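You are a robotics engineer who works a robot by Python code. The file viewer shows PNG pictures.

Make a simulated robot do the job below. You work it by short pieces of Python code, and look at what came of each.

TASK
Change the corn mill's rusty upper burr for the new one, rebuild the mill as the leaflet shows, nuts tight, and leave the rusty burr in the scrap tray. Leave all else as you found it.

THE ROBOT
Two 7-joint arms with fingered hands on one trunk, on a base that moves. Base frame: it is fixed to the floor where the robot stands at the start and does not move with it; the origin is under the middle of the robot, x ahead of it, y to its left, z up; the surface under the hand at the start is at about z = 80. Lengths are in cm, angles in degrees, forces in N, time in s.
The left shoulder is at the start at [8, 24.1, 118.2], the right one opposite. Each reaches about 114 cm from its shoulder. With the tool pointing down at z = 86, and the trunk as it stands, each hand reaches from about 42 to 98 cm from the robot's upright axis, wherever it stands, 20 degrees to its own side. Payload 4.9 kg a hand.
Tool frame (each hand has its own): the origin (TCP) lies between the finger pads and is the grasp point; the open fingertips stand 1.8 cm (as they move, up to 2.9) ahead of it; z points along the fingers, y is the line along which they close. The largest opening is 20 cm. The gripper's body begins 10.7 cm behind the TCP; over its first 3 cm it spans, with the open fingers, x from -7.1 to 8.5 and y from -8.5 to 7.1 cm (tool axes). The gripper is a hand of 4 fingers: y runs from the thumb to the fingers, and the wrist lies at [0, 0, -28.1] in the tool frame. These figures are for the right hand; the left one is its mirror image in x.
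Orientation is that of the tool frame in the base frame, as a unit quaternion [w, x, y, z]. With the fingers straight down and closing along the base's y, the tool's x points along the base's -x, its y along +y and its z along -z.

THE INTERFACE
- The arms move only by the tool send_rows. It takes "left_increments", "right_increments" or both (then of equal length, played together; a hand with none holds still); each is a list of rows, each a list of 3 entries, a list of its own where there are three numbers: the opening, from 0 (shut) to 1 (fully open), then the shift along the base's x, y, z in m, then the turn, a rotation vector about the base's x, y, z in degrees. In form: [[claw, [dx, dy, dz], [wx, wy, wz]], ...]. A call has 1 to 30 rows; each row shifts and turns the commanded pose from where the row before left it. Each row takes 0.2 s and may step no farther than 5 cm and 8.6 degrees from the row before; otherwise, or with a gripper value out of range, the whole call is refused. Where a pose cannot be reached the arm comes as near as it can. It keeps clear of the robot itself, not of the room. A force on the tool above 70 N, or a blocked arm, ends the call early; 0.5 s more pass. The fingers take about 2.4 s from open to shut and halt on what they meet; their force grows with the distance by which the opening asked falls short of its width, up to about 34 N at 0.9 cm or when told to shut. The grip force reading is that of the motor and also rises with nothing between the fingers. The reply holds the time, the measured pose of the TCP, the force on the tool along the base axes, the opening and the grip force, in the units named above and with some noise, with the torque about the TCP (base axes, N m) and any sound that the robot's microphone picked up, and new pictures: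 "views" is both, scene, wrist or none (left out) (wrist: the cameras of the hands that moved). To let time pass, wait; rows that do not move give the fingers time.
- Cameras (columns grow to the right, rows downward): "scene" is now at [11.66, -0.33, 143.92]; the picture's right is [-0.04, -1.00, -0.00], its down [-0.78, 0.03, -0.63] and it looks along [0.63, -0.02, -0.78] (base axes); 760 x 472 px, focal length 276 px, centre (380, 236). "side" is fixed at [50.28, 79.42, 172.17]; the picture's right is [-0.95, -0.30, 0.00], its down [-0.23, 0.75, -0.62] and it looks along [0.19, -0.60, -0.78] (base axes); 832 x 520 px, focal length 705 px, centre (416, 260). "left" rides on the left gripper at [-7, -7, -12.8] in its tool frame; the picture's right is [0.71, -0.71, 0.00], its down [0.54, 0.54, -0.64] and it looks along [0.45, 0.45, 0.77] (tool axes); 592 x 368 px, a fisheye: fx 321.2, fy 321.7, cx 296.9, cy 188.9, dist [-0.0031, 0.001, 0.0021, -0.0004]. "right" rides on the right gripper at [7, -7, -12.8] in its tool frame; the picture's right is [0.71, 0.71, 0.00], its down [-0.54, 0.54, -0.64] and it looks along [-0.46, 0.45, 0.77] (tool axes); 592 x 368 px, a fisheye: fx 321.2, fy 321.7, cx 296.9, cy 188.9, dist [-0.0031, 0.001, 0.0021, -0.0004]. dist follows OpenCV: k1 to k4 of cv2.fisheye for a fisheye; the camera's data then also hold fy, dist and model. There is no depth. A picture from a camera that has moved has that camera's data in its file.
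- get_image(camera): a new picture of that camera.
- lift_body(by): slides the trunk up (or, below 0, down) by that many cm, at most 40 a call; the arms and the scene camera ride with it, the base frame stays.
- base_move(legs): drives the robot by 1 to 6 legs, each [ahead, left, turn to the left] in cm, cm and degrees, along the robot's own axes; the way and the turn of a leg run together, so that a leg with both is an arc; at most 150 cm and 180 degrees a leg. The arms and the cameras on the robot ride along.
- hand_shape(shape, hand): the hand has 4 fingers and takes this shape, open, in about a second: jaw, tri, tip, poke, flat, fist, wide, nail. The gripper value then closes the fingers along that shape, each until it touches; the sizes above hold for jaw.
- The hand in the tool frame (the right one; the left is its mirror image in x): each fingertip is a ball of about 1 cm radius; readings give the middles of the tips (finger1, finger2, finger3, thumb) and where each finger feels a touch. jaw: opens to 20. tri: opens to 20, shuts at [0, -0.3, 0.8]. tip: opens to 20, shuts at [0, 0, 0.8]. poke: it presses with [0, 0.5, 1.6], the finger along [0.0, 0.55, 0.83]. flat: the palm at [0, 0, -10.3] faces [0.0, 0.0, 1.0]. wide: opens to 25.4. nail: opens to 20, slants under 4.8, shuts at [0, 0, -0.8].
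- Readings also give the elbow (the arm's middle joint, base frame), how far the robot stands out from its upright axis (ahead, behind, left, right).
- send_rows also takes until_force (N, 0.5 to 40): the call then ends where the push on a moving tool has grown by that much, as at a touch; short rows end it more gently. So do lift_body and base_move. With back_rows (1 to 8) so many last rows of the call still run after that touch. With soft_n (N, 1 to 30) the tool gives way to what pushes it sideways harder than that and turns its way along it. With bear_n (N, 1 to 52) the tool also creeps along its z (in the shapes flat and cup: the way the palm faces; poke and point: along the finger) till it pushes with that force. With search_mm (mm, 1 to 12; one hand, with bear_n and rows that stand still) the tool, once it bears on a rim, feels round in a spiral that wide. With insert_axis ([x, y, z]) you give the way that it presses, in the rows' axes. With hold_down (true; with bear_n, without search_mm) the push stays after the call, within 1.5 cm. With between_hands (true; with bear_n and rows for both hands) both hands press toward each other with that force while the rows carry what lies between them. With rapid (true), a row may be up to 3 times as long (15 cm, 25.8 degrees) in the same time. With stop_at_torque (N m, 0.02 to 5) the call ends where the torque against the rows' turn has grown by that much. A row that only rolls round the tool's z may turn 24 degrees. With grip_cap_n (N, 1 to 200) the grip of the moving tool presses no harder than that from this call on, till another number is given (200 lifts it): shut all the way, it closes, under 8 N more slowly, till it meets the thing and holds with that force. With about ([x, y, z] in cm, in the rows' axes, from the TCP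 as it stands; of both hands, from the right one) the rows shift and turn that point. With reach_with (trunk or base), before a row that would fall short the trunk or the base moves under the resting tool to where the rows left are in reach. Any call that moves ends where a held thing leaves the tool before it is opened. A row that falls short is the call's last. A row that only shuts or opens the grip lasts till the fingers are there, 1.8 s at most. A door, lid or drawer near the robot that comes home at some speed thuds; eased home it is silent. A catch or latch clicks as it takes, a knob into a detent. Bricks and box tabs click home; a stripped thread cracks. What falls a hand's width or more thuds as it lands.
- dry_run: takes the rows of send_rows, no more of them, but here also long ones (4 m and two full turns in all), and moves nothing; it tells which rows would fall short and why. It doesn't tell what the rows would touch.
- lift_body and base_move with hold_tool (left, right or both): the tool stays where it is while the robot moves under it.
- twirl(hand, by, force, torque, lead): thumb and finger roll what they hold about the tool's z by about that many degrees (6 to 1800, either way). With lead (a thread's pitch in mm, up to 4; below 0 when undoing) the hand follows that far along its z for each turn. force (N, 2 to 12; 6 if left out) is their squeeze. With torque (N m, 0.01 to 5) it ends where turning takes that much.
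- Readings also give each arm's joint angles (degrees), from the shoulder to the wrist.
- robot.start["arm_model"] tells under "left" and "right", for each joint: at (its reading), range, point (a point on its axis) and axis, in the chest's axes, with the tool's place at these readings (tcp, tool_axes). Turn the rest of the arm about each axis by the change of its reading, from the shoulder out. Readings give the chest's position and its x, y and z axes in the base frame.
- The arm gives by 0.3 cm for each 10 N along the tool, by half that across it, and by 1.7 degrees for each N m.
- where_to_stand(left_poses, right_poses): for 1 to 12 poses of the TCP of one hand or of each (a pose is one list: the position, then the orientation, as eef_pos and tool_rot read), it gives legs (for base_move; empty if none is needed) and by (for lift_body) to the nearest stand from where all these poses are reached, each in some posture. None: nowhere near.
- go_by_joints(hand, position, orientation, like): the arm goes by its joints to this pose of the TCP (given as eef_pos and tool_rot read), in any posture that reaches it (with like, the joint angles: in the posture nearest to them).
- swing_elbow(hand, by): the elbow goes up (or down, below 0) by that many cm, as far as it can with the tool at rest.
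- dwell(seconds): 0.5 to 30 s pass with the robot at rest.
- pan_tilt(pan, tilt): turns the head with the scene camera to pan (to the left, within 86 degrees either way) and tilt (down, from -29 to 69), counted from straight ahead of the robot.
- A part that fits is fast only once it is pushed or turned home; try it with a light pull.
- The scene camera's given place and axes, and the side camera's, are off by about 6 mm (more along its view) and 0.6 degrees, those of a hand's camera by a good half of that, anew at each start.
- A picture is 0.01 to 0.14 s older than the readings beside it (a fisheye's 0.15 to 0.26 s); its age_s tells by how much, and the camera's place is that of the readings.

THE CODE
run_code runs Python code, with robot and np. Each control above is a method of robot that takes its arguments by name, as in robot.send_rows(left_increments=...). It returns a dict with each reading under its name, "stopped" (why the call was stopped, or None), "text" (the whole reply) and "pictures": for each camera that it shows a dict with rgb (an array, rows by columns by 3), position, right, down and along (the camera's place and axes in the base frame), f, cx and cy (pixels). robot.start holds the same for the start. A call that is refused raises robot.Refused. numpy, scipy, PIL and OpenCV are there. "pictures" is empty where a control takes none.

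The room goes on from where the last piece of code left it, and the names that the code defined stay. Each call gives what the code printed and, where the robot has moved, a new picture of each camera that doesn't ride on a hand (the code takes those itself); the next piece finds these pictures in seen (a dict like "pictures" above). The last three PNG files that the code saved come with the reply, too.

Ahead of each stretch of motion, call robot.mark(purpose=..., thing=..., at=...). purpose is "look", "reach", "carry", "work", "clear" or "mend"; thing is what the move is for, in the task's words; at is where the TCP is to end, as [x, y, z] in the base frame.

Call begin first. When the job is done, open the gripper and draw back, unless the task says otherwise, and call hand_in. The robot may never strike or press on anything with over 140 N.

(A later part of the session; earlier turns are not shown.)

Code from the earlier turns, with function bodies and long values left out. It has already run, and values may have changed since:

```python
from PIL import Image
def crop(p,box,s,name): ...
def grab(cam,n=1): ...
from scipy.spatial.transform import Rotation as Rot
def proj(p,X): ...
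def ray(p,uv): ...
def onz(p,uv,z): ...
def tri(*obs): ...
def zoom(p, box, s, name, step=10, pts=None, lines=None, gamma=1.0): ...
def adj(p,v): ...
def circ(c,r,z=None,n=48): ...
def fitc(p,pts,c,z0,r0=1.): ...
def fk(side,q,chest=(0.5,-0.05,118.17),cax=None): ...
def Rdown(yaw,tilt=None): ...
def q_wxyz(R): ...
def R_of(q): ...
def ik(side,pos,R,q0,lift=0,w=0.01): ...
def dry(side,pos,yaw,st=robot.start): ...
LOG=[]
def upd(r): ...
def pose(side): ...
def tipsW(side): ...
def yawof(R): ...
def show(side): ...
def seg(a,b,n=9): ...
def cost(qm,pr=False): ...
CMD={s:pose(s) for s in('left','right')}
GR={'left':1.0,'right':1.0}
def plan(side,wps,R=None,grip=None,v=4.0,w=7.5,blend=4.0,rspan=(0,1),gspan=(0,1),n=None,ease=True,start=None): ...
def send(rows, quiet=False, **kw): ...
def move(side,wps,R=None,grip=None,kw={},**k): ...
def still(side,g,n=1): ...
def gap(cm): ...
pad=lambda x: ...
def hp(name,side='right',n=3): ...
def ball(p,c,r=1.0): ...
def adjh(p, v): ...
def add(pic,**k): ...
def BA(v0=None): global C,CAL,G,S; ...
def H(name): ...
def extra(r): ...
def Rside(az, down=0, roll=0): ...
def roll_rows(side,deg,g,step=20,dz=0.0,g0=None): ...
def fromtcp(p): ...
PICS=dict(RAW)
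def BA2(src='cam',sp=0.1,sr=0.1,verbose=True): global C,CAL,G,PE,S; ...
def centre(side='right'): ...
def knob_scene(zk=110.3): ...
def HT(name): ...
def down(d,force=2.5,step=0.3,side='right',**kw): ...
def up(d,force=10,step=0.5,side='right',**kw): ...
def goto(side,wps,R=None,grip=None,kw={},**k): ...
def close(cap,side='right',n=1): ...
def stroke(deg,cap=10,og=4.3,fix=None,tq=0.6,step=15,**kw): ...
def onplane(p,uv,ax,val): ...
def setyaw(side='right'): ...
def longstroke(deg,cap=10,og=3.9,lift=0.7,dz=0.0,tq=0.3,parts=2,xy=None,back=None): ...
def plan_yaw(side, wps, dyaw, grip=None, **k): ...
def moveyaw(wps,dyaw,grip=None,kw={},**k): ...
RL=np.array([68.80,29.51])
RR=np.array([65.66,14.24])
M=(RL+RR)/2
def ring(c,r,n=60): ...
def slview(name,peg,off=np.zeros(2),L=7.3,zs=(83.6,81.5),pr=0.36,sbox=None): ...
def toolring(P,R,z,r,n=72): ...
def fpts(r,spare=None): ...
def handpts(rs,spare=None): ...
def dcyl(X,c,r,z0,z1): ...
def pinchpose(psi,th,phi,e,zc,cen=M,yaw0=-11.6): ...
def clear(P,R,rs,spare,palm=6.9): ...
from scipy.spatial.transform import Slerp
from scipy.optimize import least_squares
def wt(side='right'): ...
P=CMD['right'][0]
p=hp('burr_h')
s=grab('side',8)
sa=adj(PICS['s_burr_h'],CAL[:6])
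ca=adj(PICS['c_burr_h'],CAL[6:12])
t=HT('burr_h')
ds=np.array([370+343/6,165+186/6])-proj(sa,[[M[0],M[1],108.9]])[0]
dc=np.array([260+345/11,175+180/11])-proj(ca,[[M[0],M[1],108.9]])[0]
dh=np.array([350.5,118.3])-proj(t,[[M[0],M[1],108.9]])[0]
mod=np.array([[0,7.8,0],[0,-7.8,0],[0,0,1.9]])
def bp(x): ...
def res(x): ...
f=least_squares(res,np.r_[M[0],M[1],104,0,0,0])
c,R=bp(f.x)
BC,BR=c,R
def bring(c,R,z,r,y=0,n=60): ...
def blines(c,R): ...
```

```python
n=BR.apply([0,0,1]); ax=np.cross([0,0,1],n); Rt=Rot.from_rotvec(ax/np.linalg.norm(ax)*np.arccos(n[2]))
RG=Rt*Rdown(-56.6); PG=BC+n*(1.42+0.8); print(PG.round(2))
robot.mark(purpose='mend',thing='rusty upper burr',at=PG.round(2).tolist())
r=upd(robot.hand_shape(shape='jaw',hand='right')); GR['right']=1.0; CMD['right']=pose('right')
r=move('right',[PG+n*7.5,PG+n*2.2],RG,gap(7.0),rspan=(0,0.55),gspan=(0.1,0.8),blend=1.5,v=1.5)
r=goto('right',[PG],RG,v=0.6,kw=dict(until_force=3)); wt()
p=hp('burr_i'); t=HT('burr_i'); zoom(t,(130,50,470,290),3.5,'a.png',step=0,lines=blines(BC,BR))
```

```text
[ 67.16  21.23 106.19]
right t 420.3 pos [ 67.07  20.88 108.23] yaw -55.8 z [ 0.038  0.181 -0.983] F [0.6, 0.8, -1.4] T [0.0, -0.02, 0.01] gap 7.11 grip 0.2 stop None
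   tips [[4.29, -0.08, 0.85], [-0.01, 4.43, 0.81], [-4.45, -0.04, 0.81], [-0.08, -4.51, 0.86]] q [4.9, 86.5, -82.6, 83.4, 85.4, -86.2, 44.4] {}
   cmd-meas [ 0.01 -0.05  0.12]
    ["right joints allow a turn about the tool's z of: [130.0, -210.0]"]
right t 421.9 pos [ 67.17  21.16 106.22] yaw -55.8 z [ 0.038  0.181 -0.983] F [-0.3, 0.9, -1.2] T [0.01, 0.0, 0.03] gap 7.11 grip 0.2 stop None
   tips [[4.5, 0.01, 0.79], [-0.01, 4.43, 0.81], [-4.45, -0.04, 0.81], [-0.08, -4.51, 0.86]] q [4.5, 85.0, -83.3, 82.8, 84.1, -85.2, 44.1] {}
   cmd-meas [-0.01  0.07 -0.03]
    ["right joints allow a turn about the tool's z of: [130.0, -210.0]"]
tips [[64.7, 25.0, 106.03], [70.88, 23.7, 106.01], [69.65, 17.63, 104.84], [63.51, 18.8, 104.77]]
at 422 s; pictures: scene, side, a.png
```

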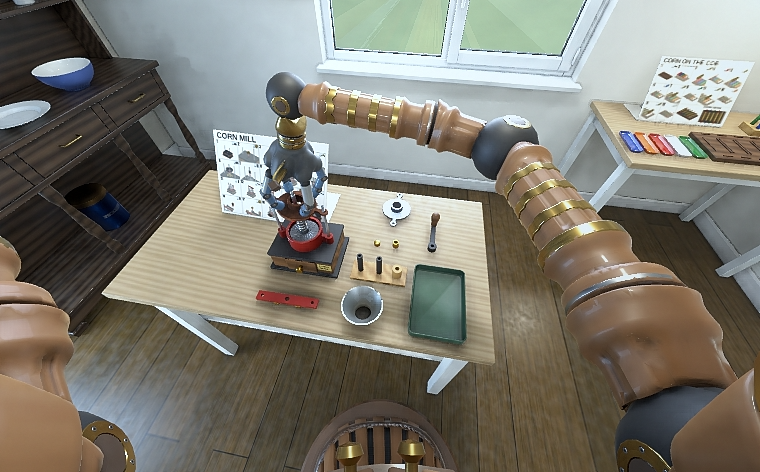

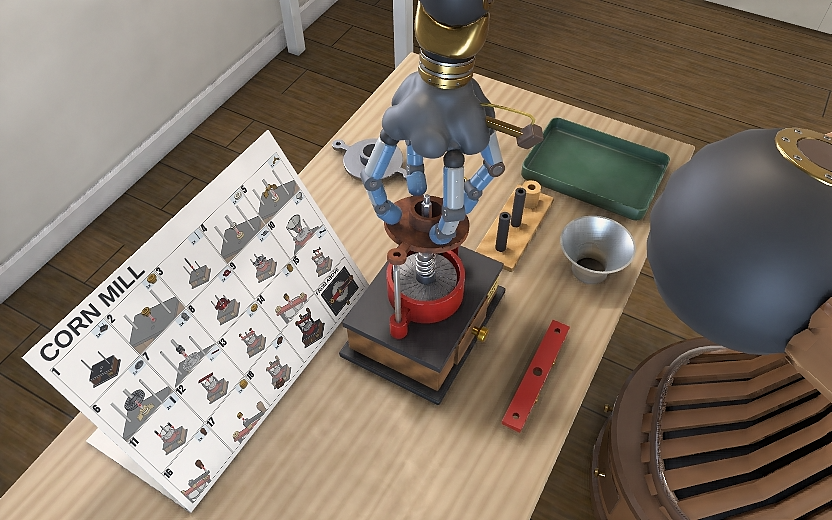

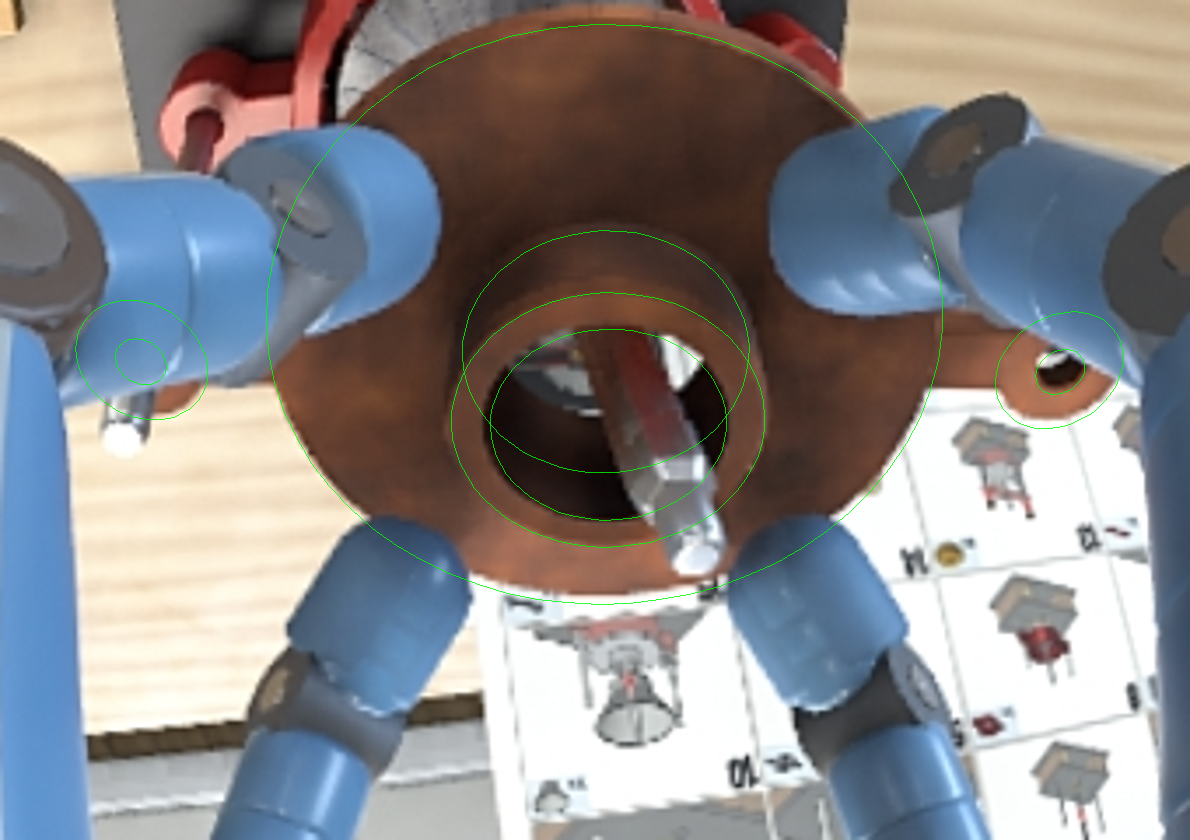

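```python
r=close(28,n=2); wt(); centre()
P0,R0=pose('right'); CMD['right']=(P0,R0)
earR=BC+BR.apply([0,-7.8,0]); loc=R0.inv().apply(earR-P0); R1=Rt.inv()*R0
sl=Slerp([0,1],Rot.concatenate([R0,R1])); rows=[]; Pp,Rp=P0,R0
for s_ in np.linspace(0,1,9)[1:]:
    Rn=sl(s_); Pn=earR+np.array([0,0,3.7*s_])-Rn.apply(loc)
    rows.append([0.0,((Pn-Pp)/100).tolist(),np.degrees((Rn*Rp.inv()).as_rotvec()).tolist()]); Pp,Rp=Pn,Rn
print(Pp.round(2))
if len([x for x in LOG[-1].get('right_touch',[]) if x])==4:
    robot.mark(purpose='carry',thing='rusty upper burr',at=[47.5,-18.7,83.5])
    r=send({'right':rows},until_force=16); wt()
p=hp('burr_j'); Image.fromarray(p['rgb']).resize((1184,736),Image.BICUBIC).save('a.png')
```

```text
right t 424.2 pos [ 67.2   21.08 106.21] yaw -55.8 z [ 0.037  0.179 -0.983] F [-0.6, -0.4, -0.1] T [0.03, 0.03, 0.04] gap 3.95 grip 28.2 stop None
   tips [[2.95, 0.03, 0.8], [-0.01, 2.93, 0.82], [-2.83, -0.03, 0.81], [0.02, -2.96, 0.73]] q [4.5, 84.9, -83.3, 82.8, 84.0, -85.2, 44.1] {'right_touch': [[2.3, 0.02, 0.74], [0.08, 2.19, 0.81], [-2.24, -0.01, 0.82], [-0.01, -2.31, 0.87]]}
   cmd-meas [-0.04  0.15 -0.02]
    ["right joints allow a turn about the tool's z of: [130.0, -210.0]"]
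tips [[65.61, 23.66, 105.81], [69.67, 22.81, 105.78], [68.78, 18.89, 105.05], [64.76, 19.62, 105.11]]
touch [[65.96, 23.11, 105.78], [69.0, 22.48, 105.71], [68.47, 19.38, 105.12], [65.32, 19.97, 105.05]]
   centre tool [ 0.06 -0.01] r 2.92 world [ 67.18  21.26 105.44]
[ 67.31  21.62 108.52]
right t 425.6 pos [ 67.25  21.35 106.36] yaw -55.8 z [ 0.023  0.124 -0.992] F [0.6, 0.4, -0.3] T [0.08, -0.05, 0.09] gap 3.86 grip 28.2 stop stopped in row 4 (right hand): the force on the tool changed by as much as was asked; the commanded pose now lies on the row's line, as far along as the tool got
   tips [[2.78, 0.03, 0.73], [-0.12, 2.78, 0.83], [-2.88, -0.06, 0.78], [-0.05, -3.0, 0.8]] q [2.3, 85.8, -83.6, 80.0, 84.7, -88.1, 43.3] {'right_touch': [[2.24, 0.11, 0.84], [-0.15, 2.22, 0.75], [-2.27, -0.09, 0.73], [0.0, -2.23, 0.85]]}
   cmd-meas [0. 0. 0.]
    ["right joints allow a turn about the tool's z of: [130.0, -210.0]", "stopped in row 4 (right hand): the force on the tool changed by as much as was asked; the commanded pose now lies on the row's line, as far along as the tool got"]
tips [[65.74, 23.75, 105.89], [69.64, 22.89, 105.77], [68.83, 19.04, 105.32], [64.81, 19.75, 105.3]]
touch [[66.11, 23.36, 105.74], [69.19, 22.55, 105.8], [68.46, 19.52, 105.42], [65.42, 20.22, 105.32]]
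at 426 s; pictures: scene, side, a.png
```

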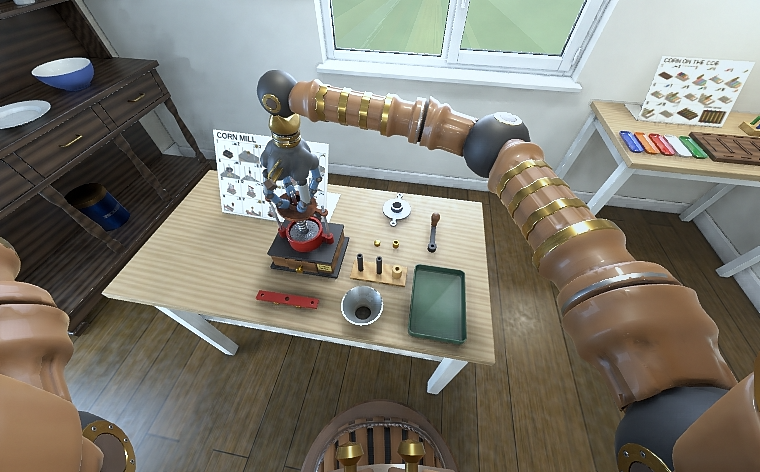

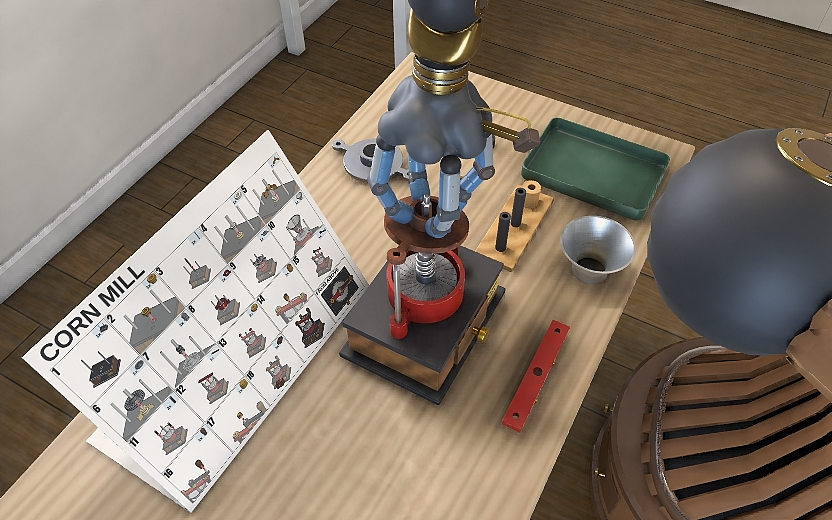

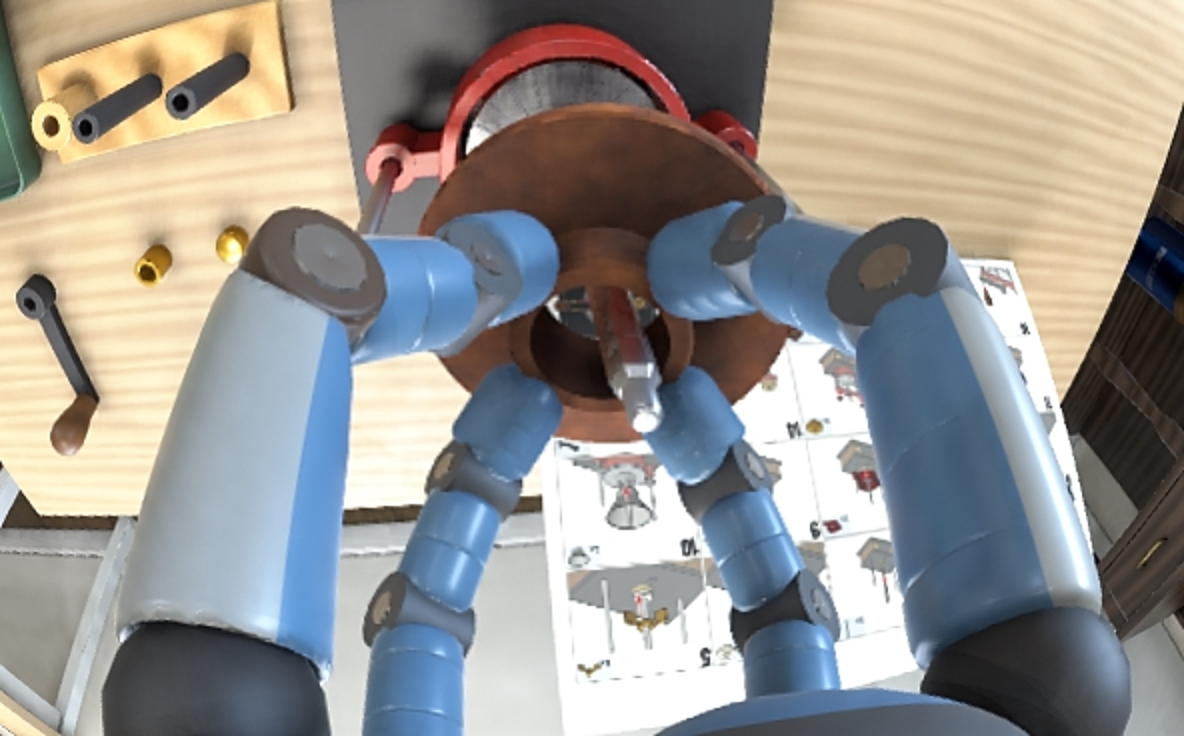

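```python
s=grab('side',10); PICS['s_burr_j']=s; sa=adj(s,CAL[:6])
A=zoom(sa,(435,170,475,215),14,None,step=0,gamma=0.7); B=zoom(sa,(378,235,418,280),14,None,step=0,gamma=0.7)
A0=zoom(adj(PICS['s_burr_h'],CAL[:6]),(435,170,475,215),14,None,step=0,gamma=0.7); B0=zoom(adj(PICS['s_burr_h'],CAL[:6]),(378,235,418,280),14,None,step=0,gamma=0.7)
im=Image.new('RGB',(1120,1260)); im.paste(A,(0,0)); im.paste(B,(560,0)); im.paste(A0,(0,630)); im.paste(B0,(560,630)); im.save('a.png')
t=HT('burr_a'); zoom(t,(395,190,455,280),10,'b.png',step=10,gamma=1.6)
t=HT('slR_above'); A=zoom(t,(280,110,325,165),14,None,step=5,gamma=1.0); t=HT('slL_above'); B=zoom(t,(275,110,320,165),14,None,step=5,gamma=1.0)
im=Image.new('RGB',(1260,770)); im.paste(A,(0,0)); im.paste(B,(630,0)); im.save('c.png')
```

```text
at 426 s; pictures: a.png, b.png, c.png
```

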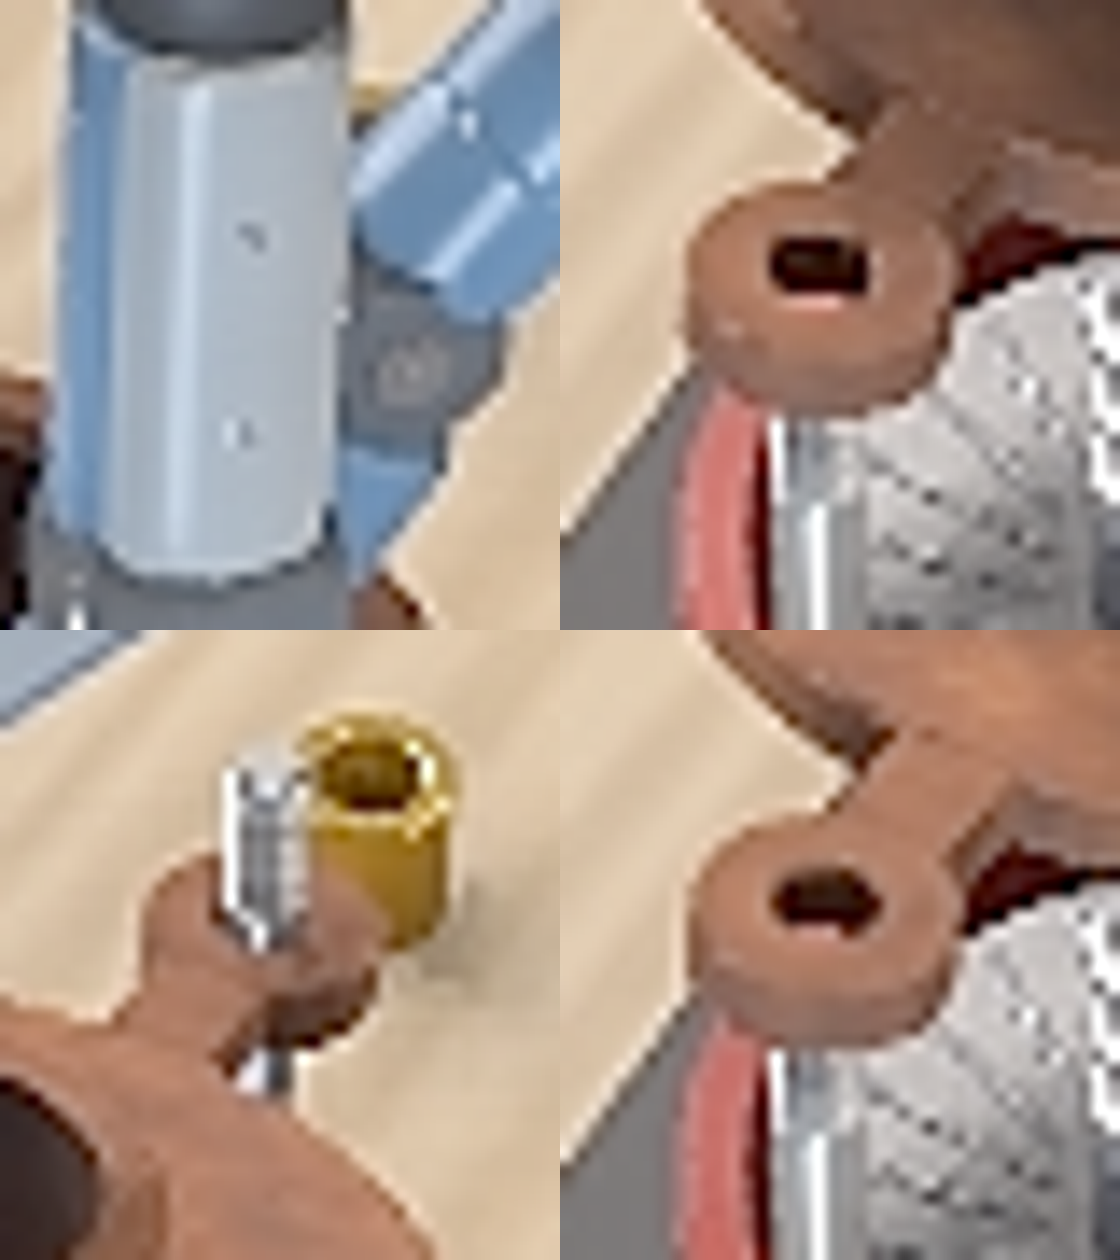

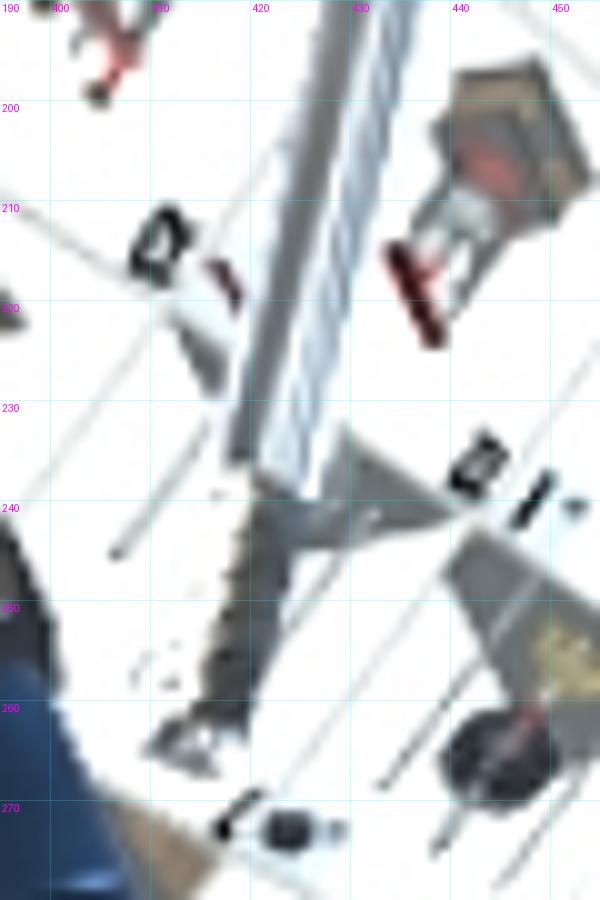

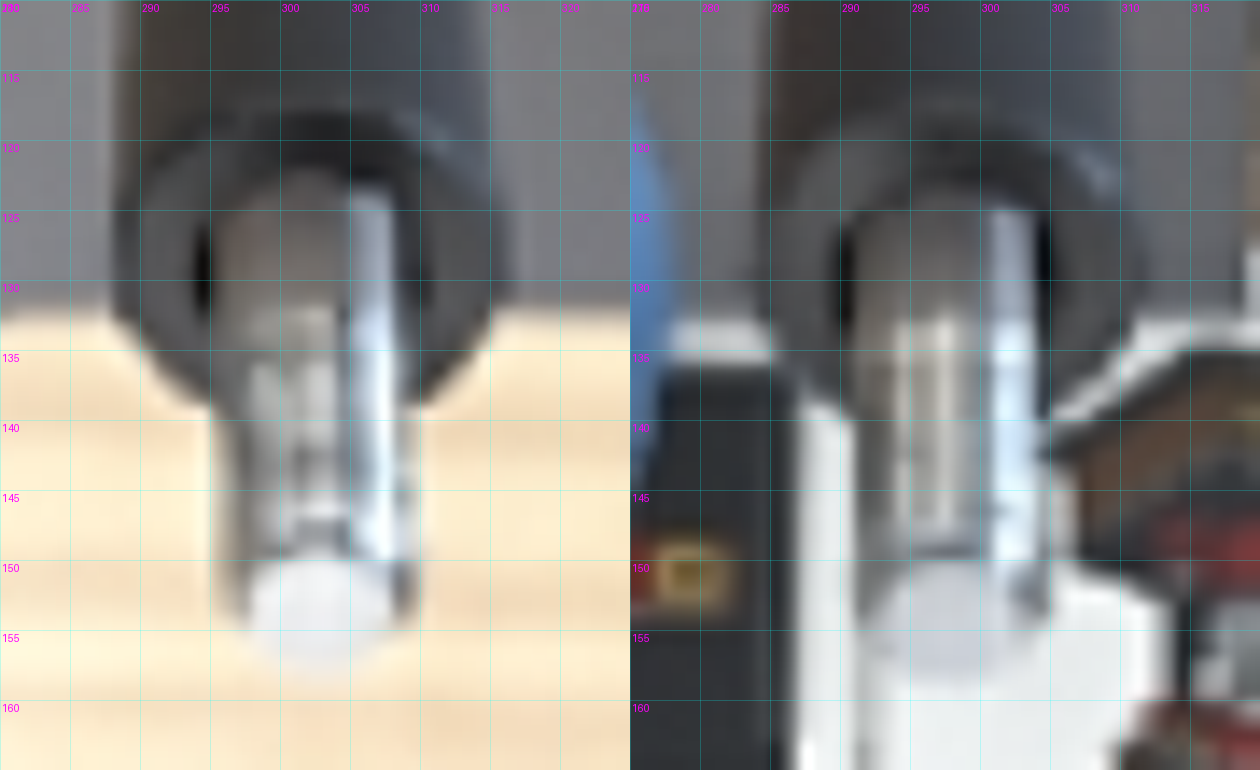

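```python
robot.mark(purpose='mend',thing='rusty upper burr',at=[68.05,21.6,104.7])
r=send({'right':still('right',gap(5.2),1)},quiet=True)
PG=BC+n*(1.3+0.8)
r=goto('right',[PG],RG,n=2,kw=dict(until_force=3))
r=close(34,n=2); wt()
P0,R0=pose('right'); CMD['right']=(P0,R0)
tc=LOG[-1].get('right_touch'); print([None if x is None else round(float(n@(P0+R0.apply(x)-BC)),2) for x in tc])
def arc_rows(piv,rv,N,dz=0.0,g=0.0):
    Pp,Rp=CMD['right']; P0,R0=Pp,Rp; rows=[]
    for s_ in np.linspace(0,1,N+1)[1:]:
        Q=Rot.from_rotvec(np.radians(np.array(rv,float))*s_); Rn=Q*R0; Pn=piv+Q.apply(P0-piv)+np.array([0,0,dz*s_])
        rows.append([g,((Pn-Pp)/100).tolist(),np.degrees((Rn*Rp.inv()).as_rotvec()).tolist()]); Pp,Rp=Pn,Rn
    return rows
piv=np.array([RR[0],RR[1],102.15])
if all(tc) and np.linalg.norm(centre()-(BC+n*1.3))<0.35:
    r=send({'right':[[0.0,[0,0,0.002],[0,0,0]]]+still('right',0.0,2)})
    r=send({'right':arc_rows(piv,[0,0,-6.2],6)},until_force=8); wt()
s=grab('side',6); PICS['s_burr_k']=s; zoom(adj(s,CAL[:6]),(370,165,490,345),6,'b.png',step=0,gamma=0.8)
p=hp('burr_k'); Image.fromarray(p['rgb']).resize((1184,736),Image.BICUBIC).save('a.png')
```

```text
right t 428.2 pos [ 67.15  21.34 105.96] yaw -56.1 z [ 0.041  0.181 -0.983] F [-0.2, 0.2, 0.4] T [0.03, 0.01, 0.03] gap 5.28 grip 0.0 stop None
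   tips [[3.49, 0.0, 0.84], [0.03, 3.56, 0.85], [-3.65, -0.04, 0.82], [-0.02, -3.62, 0.84]] q [4.4, 84.4, -82.8, 82.7, 83.3, -85.5, 44.3] {}
   cmd-meas [ 0.01 -0.09  0.11]
    ["right joints allow a turn about the tool's z of: [130.0, -210.0]"]
right t 429.7 pos [ 67.11  21.32 105.93] yaw -56.1 z [ 0.037  0.181 -0.983] F [-1.8, -0.7, 0.0] T [-0.02, 0.06, 0.06] gap 3.99 grip 23.4 stop None
   tips [[2.7, -0.02, 0.76], [0.01, 2.77, 0.68], [-3.01, -0.02, 0.86], [0.03, -2.95, 0.86]] q [4.4, 84.3, -82.8, 82.7, 83.4, -85.5, 44.2] {'right_touch': [[2.22, -0.04, 0.77], [0.02, 2.21, 0.78], [-2.43, 0.0, 0.81], [0.03, -2.26, 0.74]]}
   cmd-meas [ 0.05 -0.07  0.14]
    ["right joints allow a turn about the tool's z of: [130.0, -210.0]"]
tips [[65.63, 23.67, 105.54], [69.43, 22.94, 105.62], [68.79, 18.99, 104.69], [64.67, 19.91, 104.7]]
touch [[65.88, 23.26, 105.46], [68.97, 22.67, 105.45], [68.48, 19.47, 104.81], [65.24, 20.26, 104.91]]
[1.18, 1.17, 1.14, 1.21]
   centre tool [-0.15 -0.09] r 2.86 world [ 67.15  21.29 105.12]
right t 430.6 pos [ 67.11  21.32 105.94] yaw -56.1 z [ 0.035  0.182 -0.983] F [-2.3, -1.8, -3.6] T [-0.04, 0.06, 0.03] gap 3.99 grip 34.4 stop None
   tips [[2.82, 0.19, 0.74], [0.01, 2.77, 0.68], [-2.96, 0.13, 0.8], [0.03, -2.95, 0.86]] q [4.4, 84.3, -82.7, 82.7, 83.4, -85.5, 44.2] {'right_touch': [[2.1, 0.06, 0.72], [0.0, 2.22, 0.84], [-2.39, 0.15, 0.9], [-0.03, -2.29, 0.79]]}
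   cmd-meas [0.   0.   0.19]
    ["right joints allow a turn about the tool's z of: [130.0, -210.0]"]
right t 432.2 pos [ 67.94  21.2  106.  ] yaw -62.2 z [ 0.05   0.174 -0.983] F [-1.2, 0.2, -5.2] T [-0.09, 0.08, -0.11] gap 3.99 grip 33.5 stop None
   tips [[2.82, 0.19, 0.74], [-0.07, 2.86, 0.71], [-3.01, -0.01, 0.8], [0.03, -2.95, 0.86]] q [4.2, 84.3, -82.6, 82.0, 82.5, -85.8, 49.6] {'right_touch': [[2.13, 0.04, 0.83], [-0.02, 2.23, 0.8], [-2.36, -0.01, 0.79], [-0.05, -2.25, 0.81]]}
   cmd-meas [-0.07 -0.08  0.13]
    ["right joints allow a turn about the tool's z of: [120.0, -220.0]"]
tips [[66.84, 23.89, 105.67], [70.54, 22.54, 105.65], [69.36, 18.7, 104.82], [65.36, 20.05, 104.79]]
touch [[67.03, 23.23, 105.47], [69.96, 22.32, 105.49], [69.06, 19.26, 104.91], [66.01, 20.29, 104.92]]
at 432 s; pictures: scene, side, b.png, a.png
```

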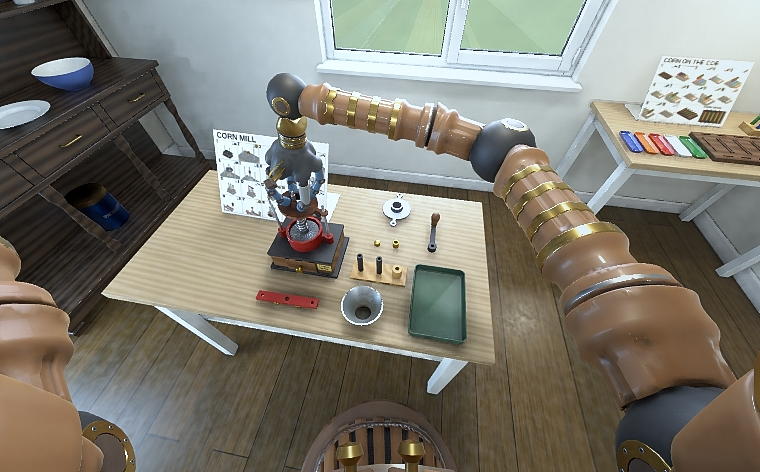

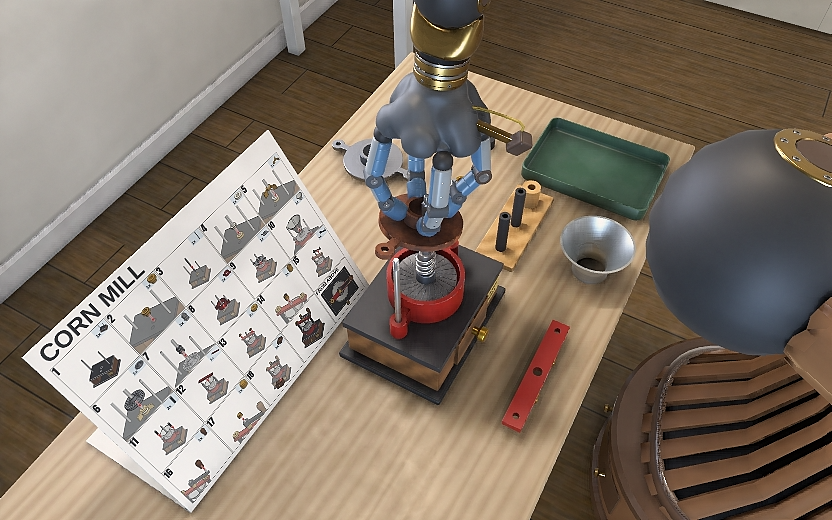

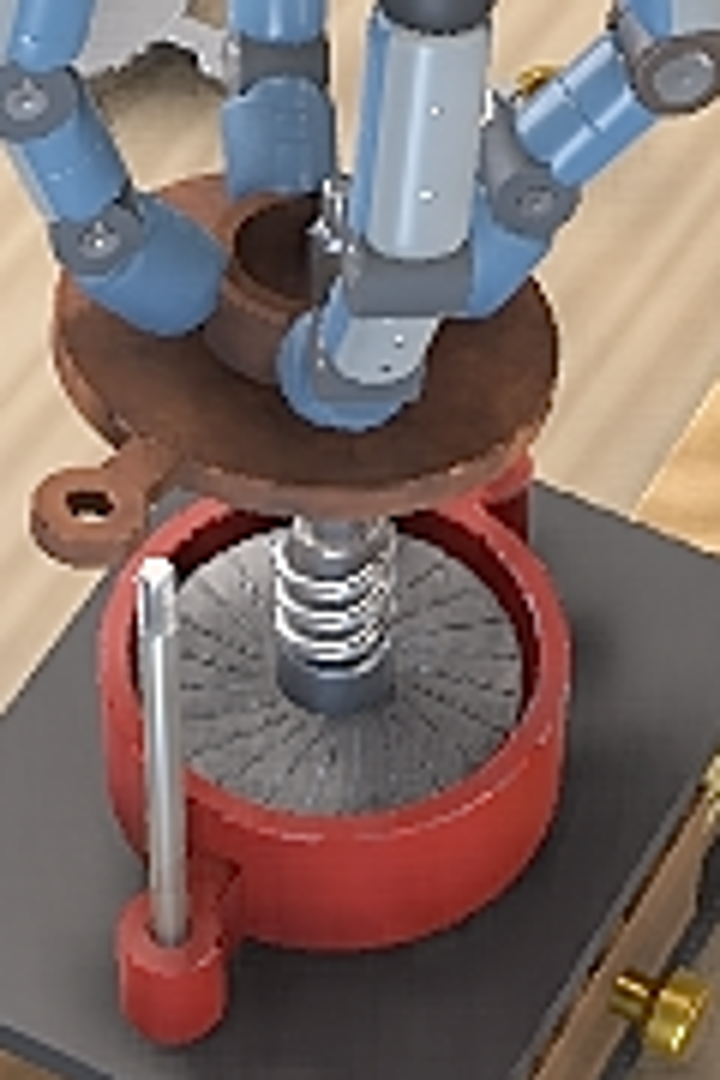

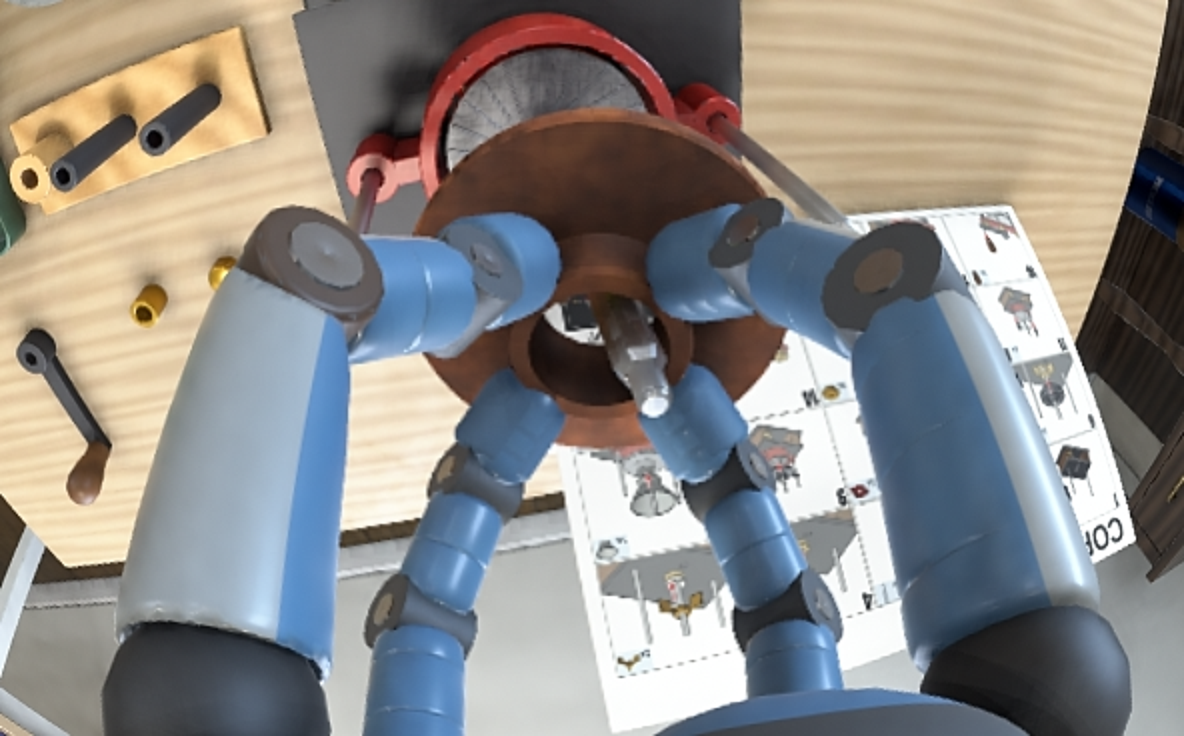

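```python
robot.mark(purpose='carry',thing='rusty upper burr',at=[47.5,-18.7,83.5])
zt=-CMD['right'][1].apply([0,0,1]); ax=np.cross(zt,[0,0,1]); ang=np.degrees(np.arcsin(np.linalg.norm(ax))); rv=ax/np.linalg.norm(ax)*ang; print(rv.round(1))
r=send({'right':arc_rows(piv,rv*0.5,3,dz=0.0)},until_force=8)
if not r['stopped']: r=send({'right':arc_rows(piv,rv*0.5,3,dz=0.8)},until_force=8)
if not r['stopped']: r=up(3.0,force=7,step=0.5)
if not r['stopped']:
    P=CMD['right'][0]; r=move('right',[[P[0]-0.3,P[1],115.5]],v=2,kw=dict(until_force=7))
wt()
s=grab('side',6); PICS['s_burr_l']=s; zoom(adj(s,CAL[:6]),(370,110,490,345),5,'b.png',step=0,gamma=0.8)
p=hp('burr_l'); Image.fromarray(p['rgb']).resize((1184,736),Image.BICUBIC).save('a.png')
```

```text
[-10.2   3.2   0. ]
right t 433.3 pos [ 68.03  21.41 105.41] yaw -62.6 z [ 0.029  0.09  -0.996] F [0.1, -0.9, -1.3] T [-0.01, 0.02, 0.0] gap 4.01 grip 23.9 stop None
   tips [[2.82, 0.19, 0.74], [-0.04, 2.89, 0.77], [-3.0, 0.12, 0.79], [0.03, -2.95, 0.86]] q [0.6, 86.4, -84.7, 76.9, 84.7, -88.8, 48.8] {'right_touch': [[2.16, 0.05, 0.78], [0.02, 2.15, 0.82], [-2.31, 0.15, 0.75], [-0.05, -2.36, 0.8]]}
   cmd-meas [-0.06  0.03  0.03]
    ["right joints allow a turn about the tool's z of: [120.0, -220.0]"]
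right t 435.0 pos [ 68.19  21.82 105.69] yaw -62.9 z [-0.002  0.001 -1.   ] F [-0.8, -0.5, -0.6] T [0.01, 0.01, 0.0] gap 3.97 grip 23.6 stop None
   tips [[2.82, 0.19, 0.74], [-0.04, 2.89, 0.77], [-3.0, 0.12, 0.79], [0.03, -2.95, 0.86]] q [-3.5, 87.6, -85.4, 71.0, 86.1, -93.3, 47.1] {'right_touch': [[2.15, 0.1, 0.81], [-0.02, 2.23, 0.78], [-2.37, 0.08, 0.84], [0.05, -2.28, 0.84]]}
   cmd-meas [-0.14 -0.11 -0.17]
    ["right joints allow a turn about the tool's z of: [120.0, -210.0]"]
right t 436.7 pos [ 67.99  21.84 108.95] yaw -62.9 z [-0.003 -0.001 -1.   ] F [-0.7, -0.7, -7.1] T [-0.01, -0.01, -0.03] gap 3.93 grip 34.0 stop None
   tips [[2.82, 0.19, 0.74], [-0.04, 2.89, 0.77], [-3.0, 0.12, 0.79], [-0.08, -2.92, 0.66]] q [-3.5, 89.2, -83.7, 71.0, 87.1, -95.4, 47.1] {'right_touch': [[2.13, 0.09, 0.83], [0.01, 2.33, 0.81], [-2.29, 0.15, 0.77], [0.02, -2.24, 0.8]]}
   cmd-meas [ 0.06 -0.13 -0.43]
    ["right joints allow a turn about the tool's z of: [120.0, -210.0]"]
right t 440.6 pos [ 67.78  21.6  115.68] yaw -62.9 z [-0.003 -0.001 -1.   ] F [0.2, 0.0, -6.9] T [0.0, 0.03, -0.01] gap 3.93 grip 34.2 stop None
   tips [[2.82, 0.19, 0.74], [-0.04, 2.89, 0.77], [-3.04, 0.17, 0.78], [0.04, -2.82, 0.77]] q [-4.1, 93.2, -80.8, 70.0, 89.7, -99.5, 47.2] {'right_touch': [[2.22, 0.08, 0.8], [0.01, 2.31, 0.77], [-2.26, 0.25, 0.81], [-0.03, -2.17, 0.76]]}
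   cmd-meas [-0.03  0.11 -0.18]
    ["right joints allow a turn about the tool's z of: [120.0, -210.0]"]
tips [[66.66, 24.2, 114.94], [70.37, 22.88, 114.9], [69.31, 18.97, 114.9], [65.25, 20.35, 114.92]]
touch [[66.84, 23.61, 114.88], [69.83, 22.66, 114.9], [69.03, 19.7, 114.87], [65.86, 20.59, 114.93]]
at 441 s; pictures: scene, side, b.png, a.png
```

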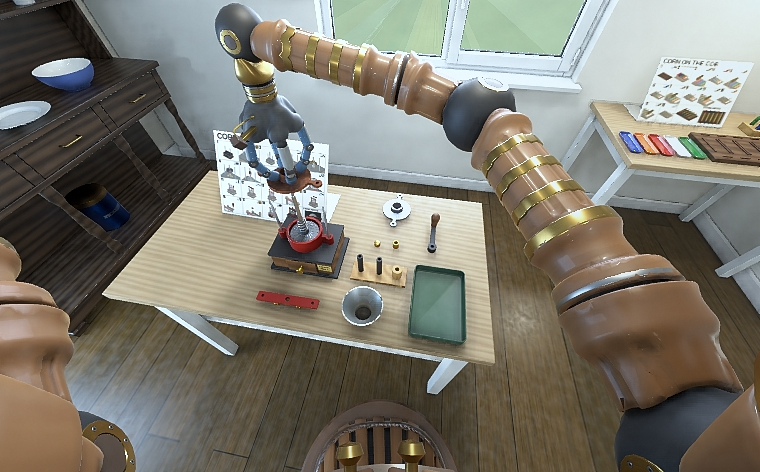

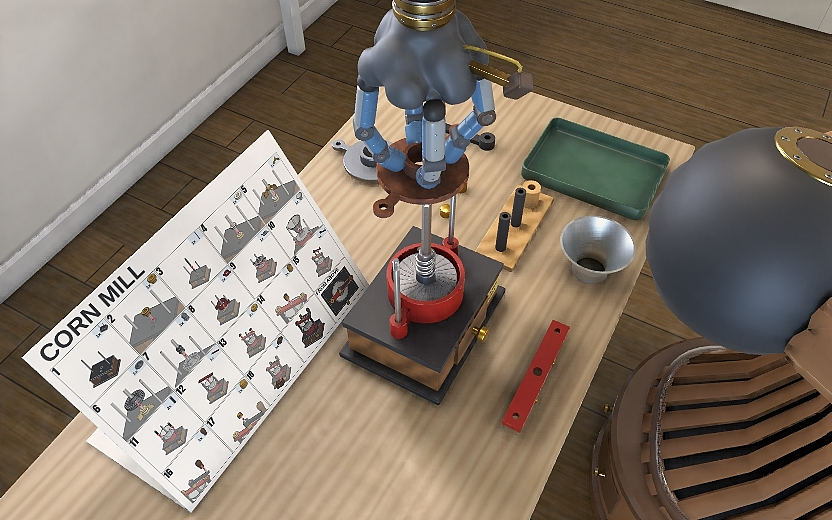

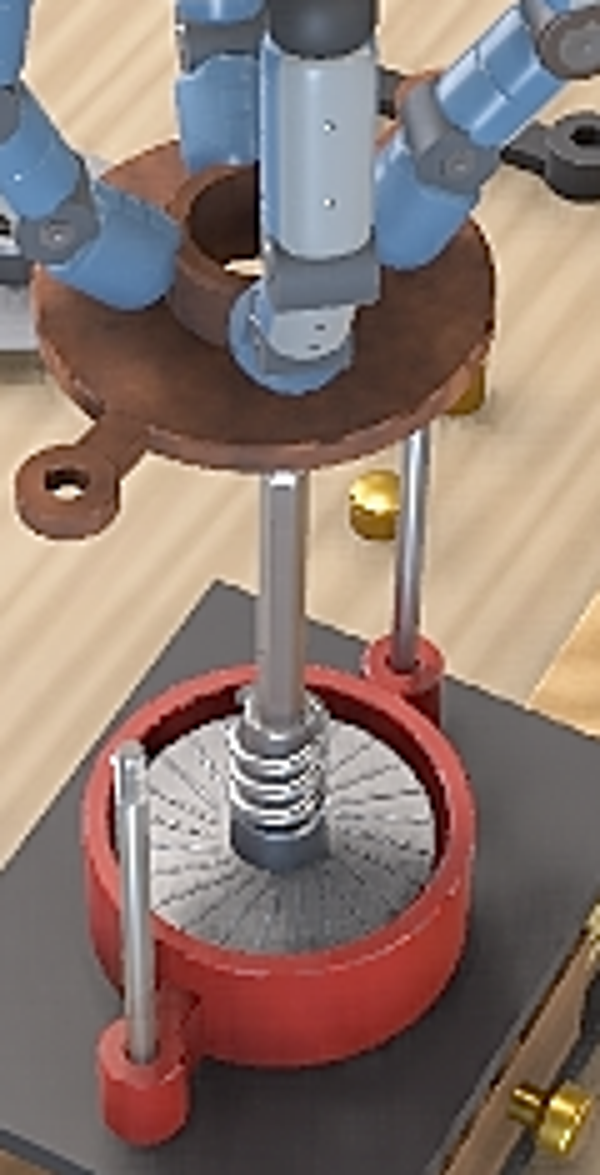

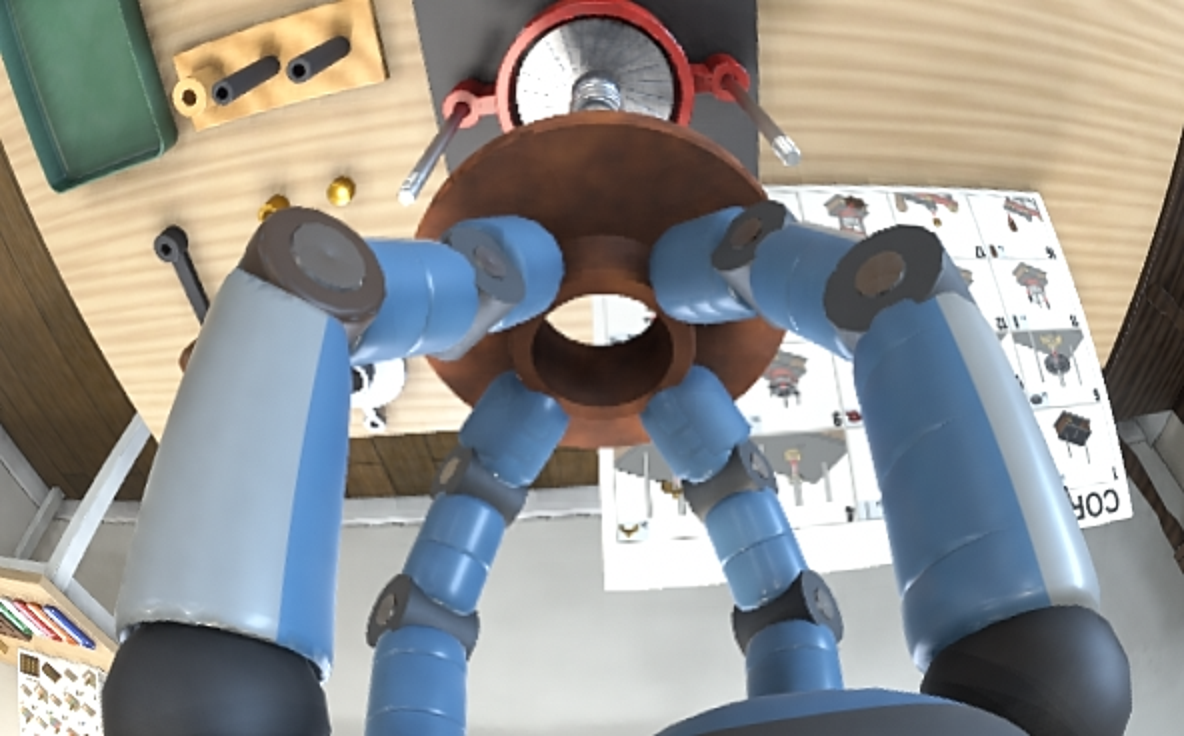

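```python
setyaw()
tray=np.array([47.5,-18.7])
rows=plan('right',[[56,0,114],[tray[0],tray[1],101],[tray[0],tray[1],87.5]],R=Rdown(-125),blend=8,rspan=(0.1,0.8))
print(len(rows),robot.dry_run(right_increments=rows)['text'][:200])
r=send({'right':rows}); 
p=hp('tray_a'); t=HT('tray_a'); Image.fromarray(p['rgb']).resize((1184,736),Image.BICUBIC).save('a.png')
s=grab('side',4); PICS['s_tray']=s; zoom(adj(s,CAL[:6]),(500,60,700,240),5,'b.png',step=0,gamma=0.8,pts=[[tray[0],tray[1],83.3],[tray[0],tray[1],80.5]])
```

```text
18 every row is in reach
right fingertips at the last pose, as now bent (base frame): [[49.3, -16.5, 86.9], [49.9, -20.4, 86.9], [46.0, -21.3, 86.9], [45.3, -17.1, 87.0]]
right t 445.2 pos [ 47.68 -18.54  87.8 ] yaw -125.1 z [ 0.002 -0.004 -1.   ] F [0.2, 0.8, -6.9] T [0.05, 0.02, 0.01] gap 3.92 grip 33.6 stop None
   tips [[2.8, 0.24, 0.81], [0.0, 2.91, 0.77], [-3.04, 0.17, 0.78], [0.04, -2.82, 0.77]] q [57.2, 74.6, -108.8, 131.2, 65.8, -86.8, 112.3] {'right_touch': [[2.07, 0.21, 0.85], [0.03, 2.29, 0.77], [-2.38, 0.24, 0.79], [0.0, -2.18, 0.78]]}
   cmd-meas [-0.18 -0.16 -0.3 ]
    ["right joints allow a turn about the tool's z of: [70.0, -300.0]"]
at 445 s; pictures: scene, side, a.png, b.png
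```

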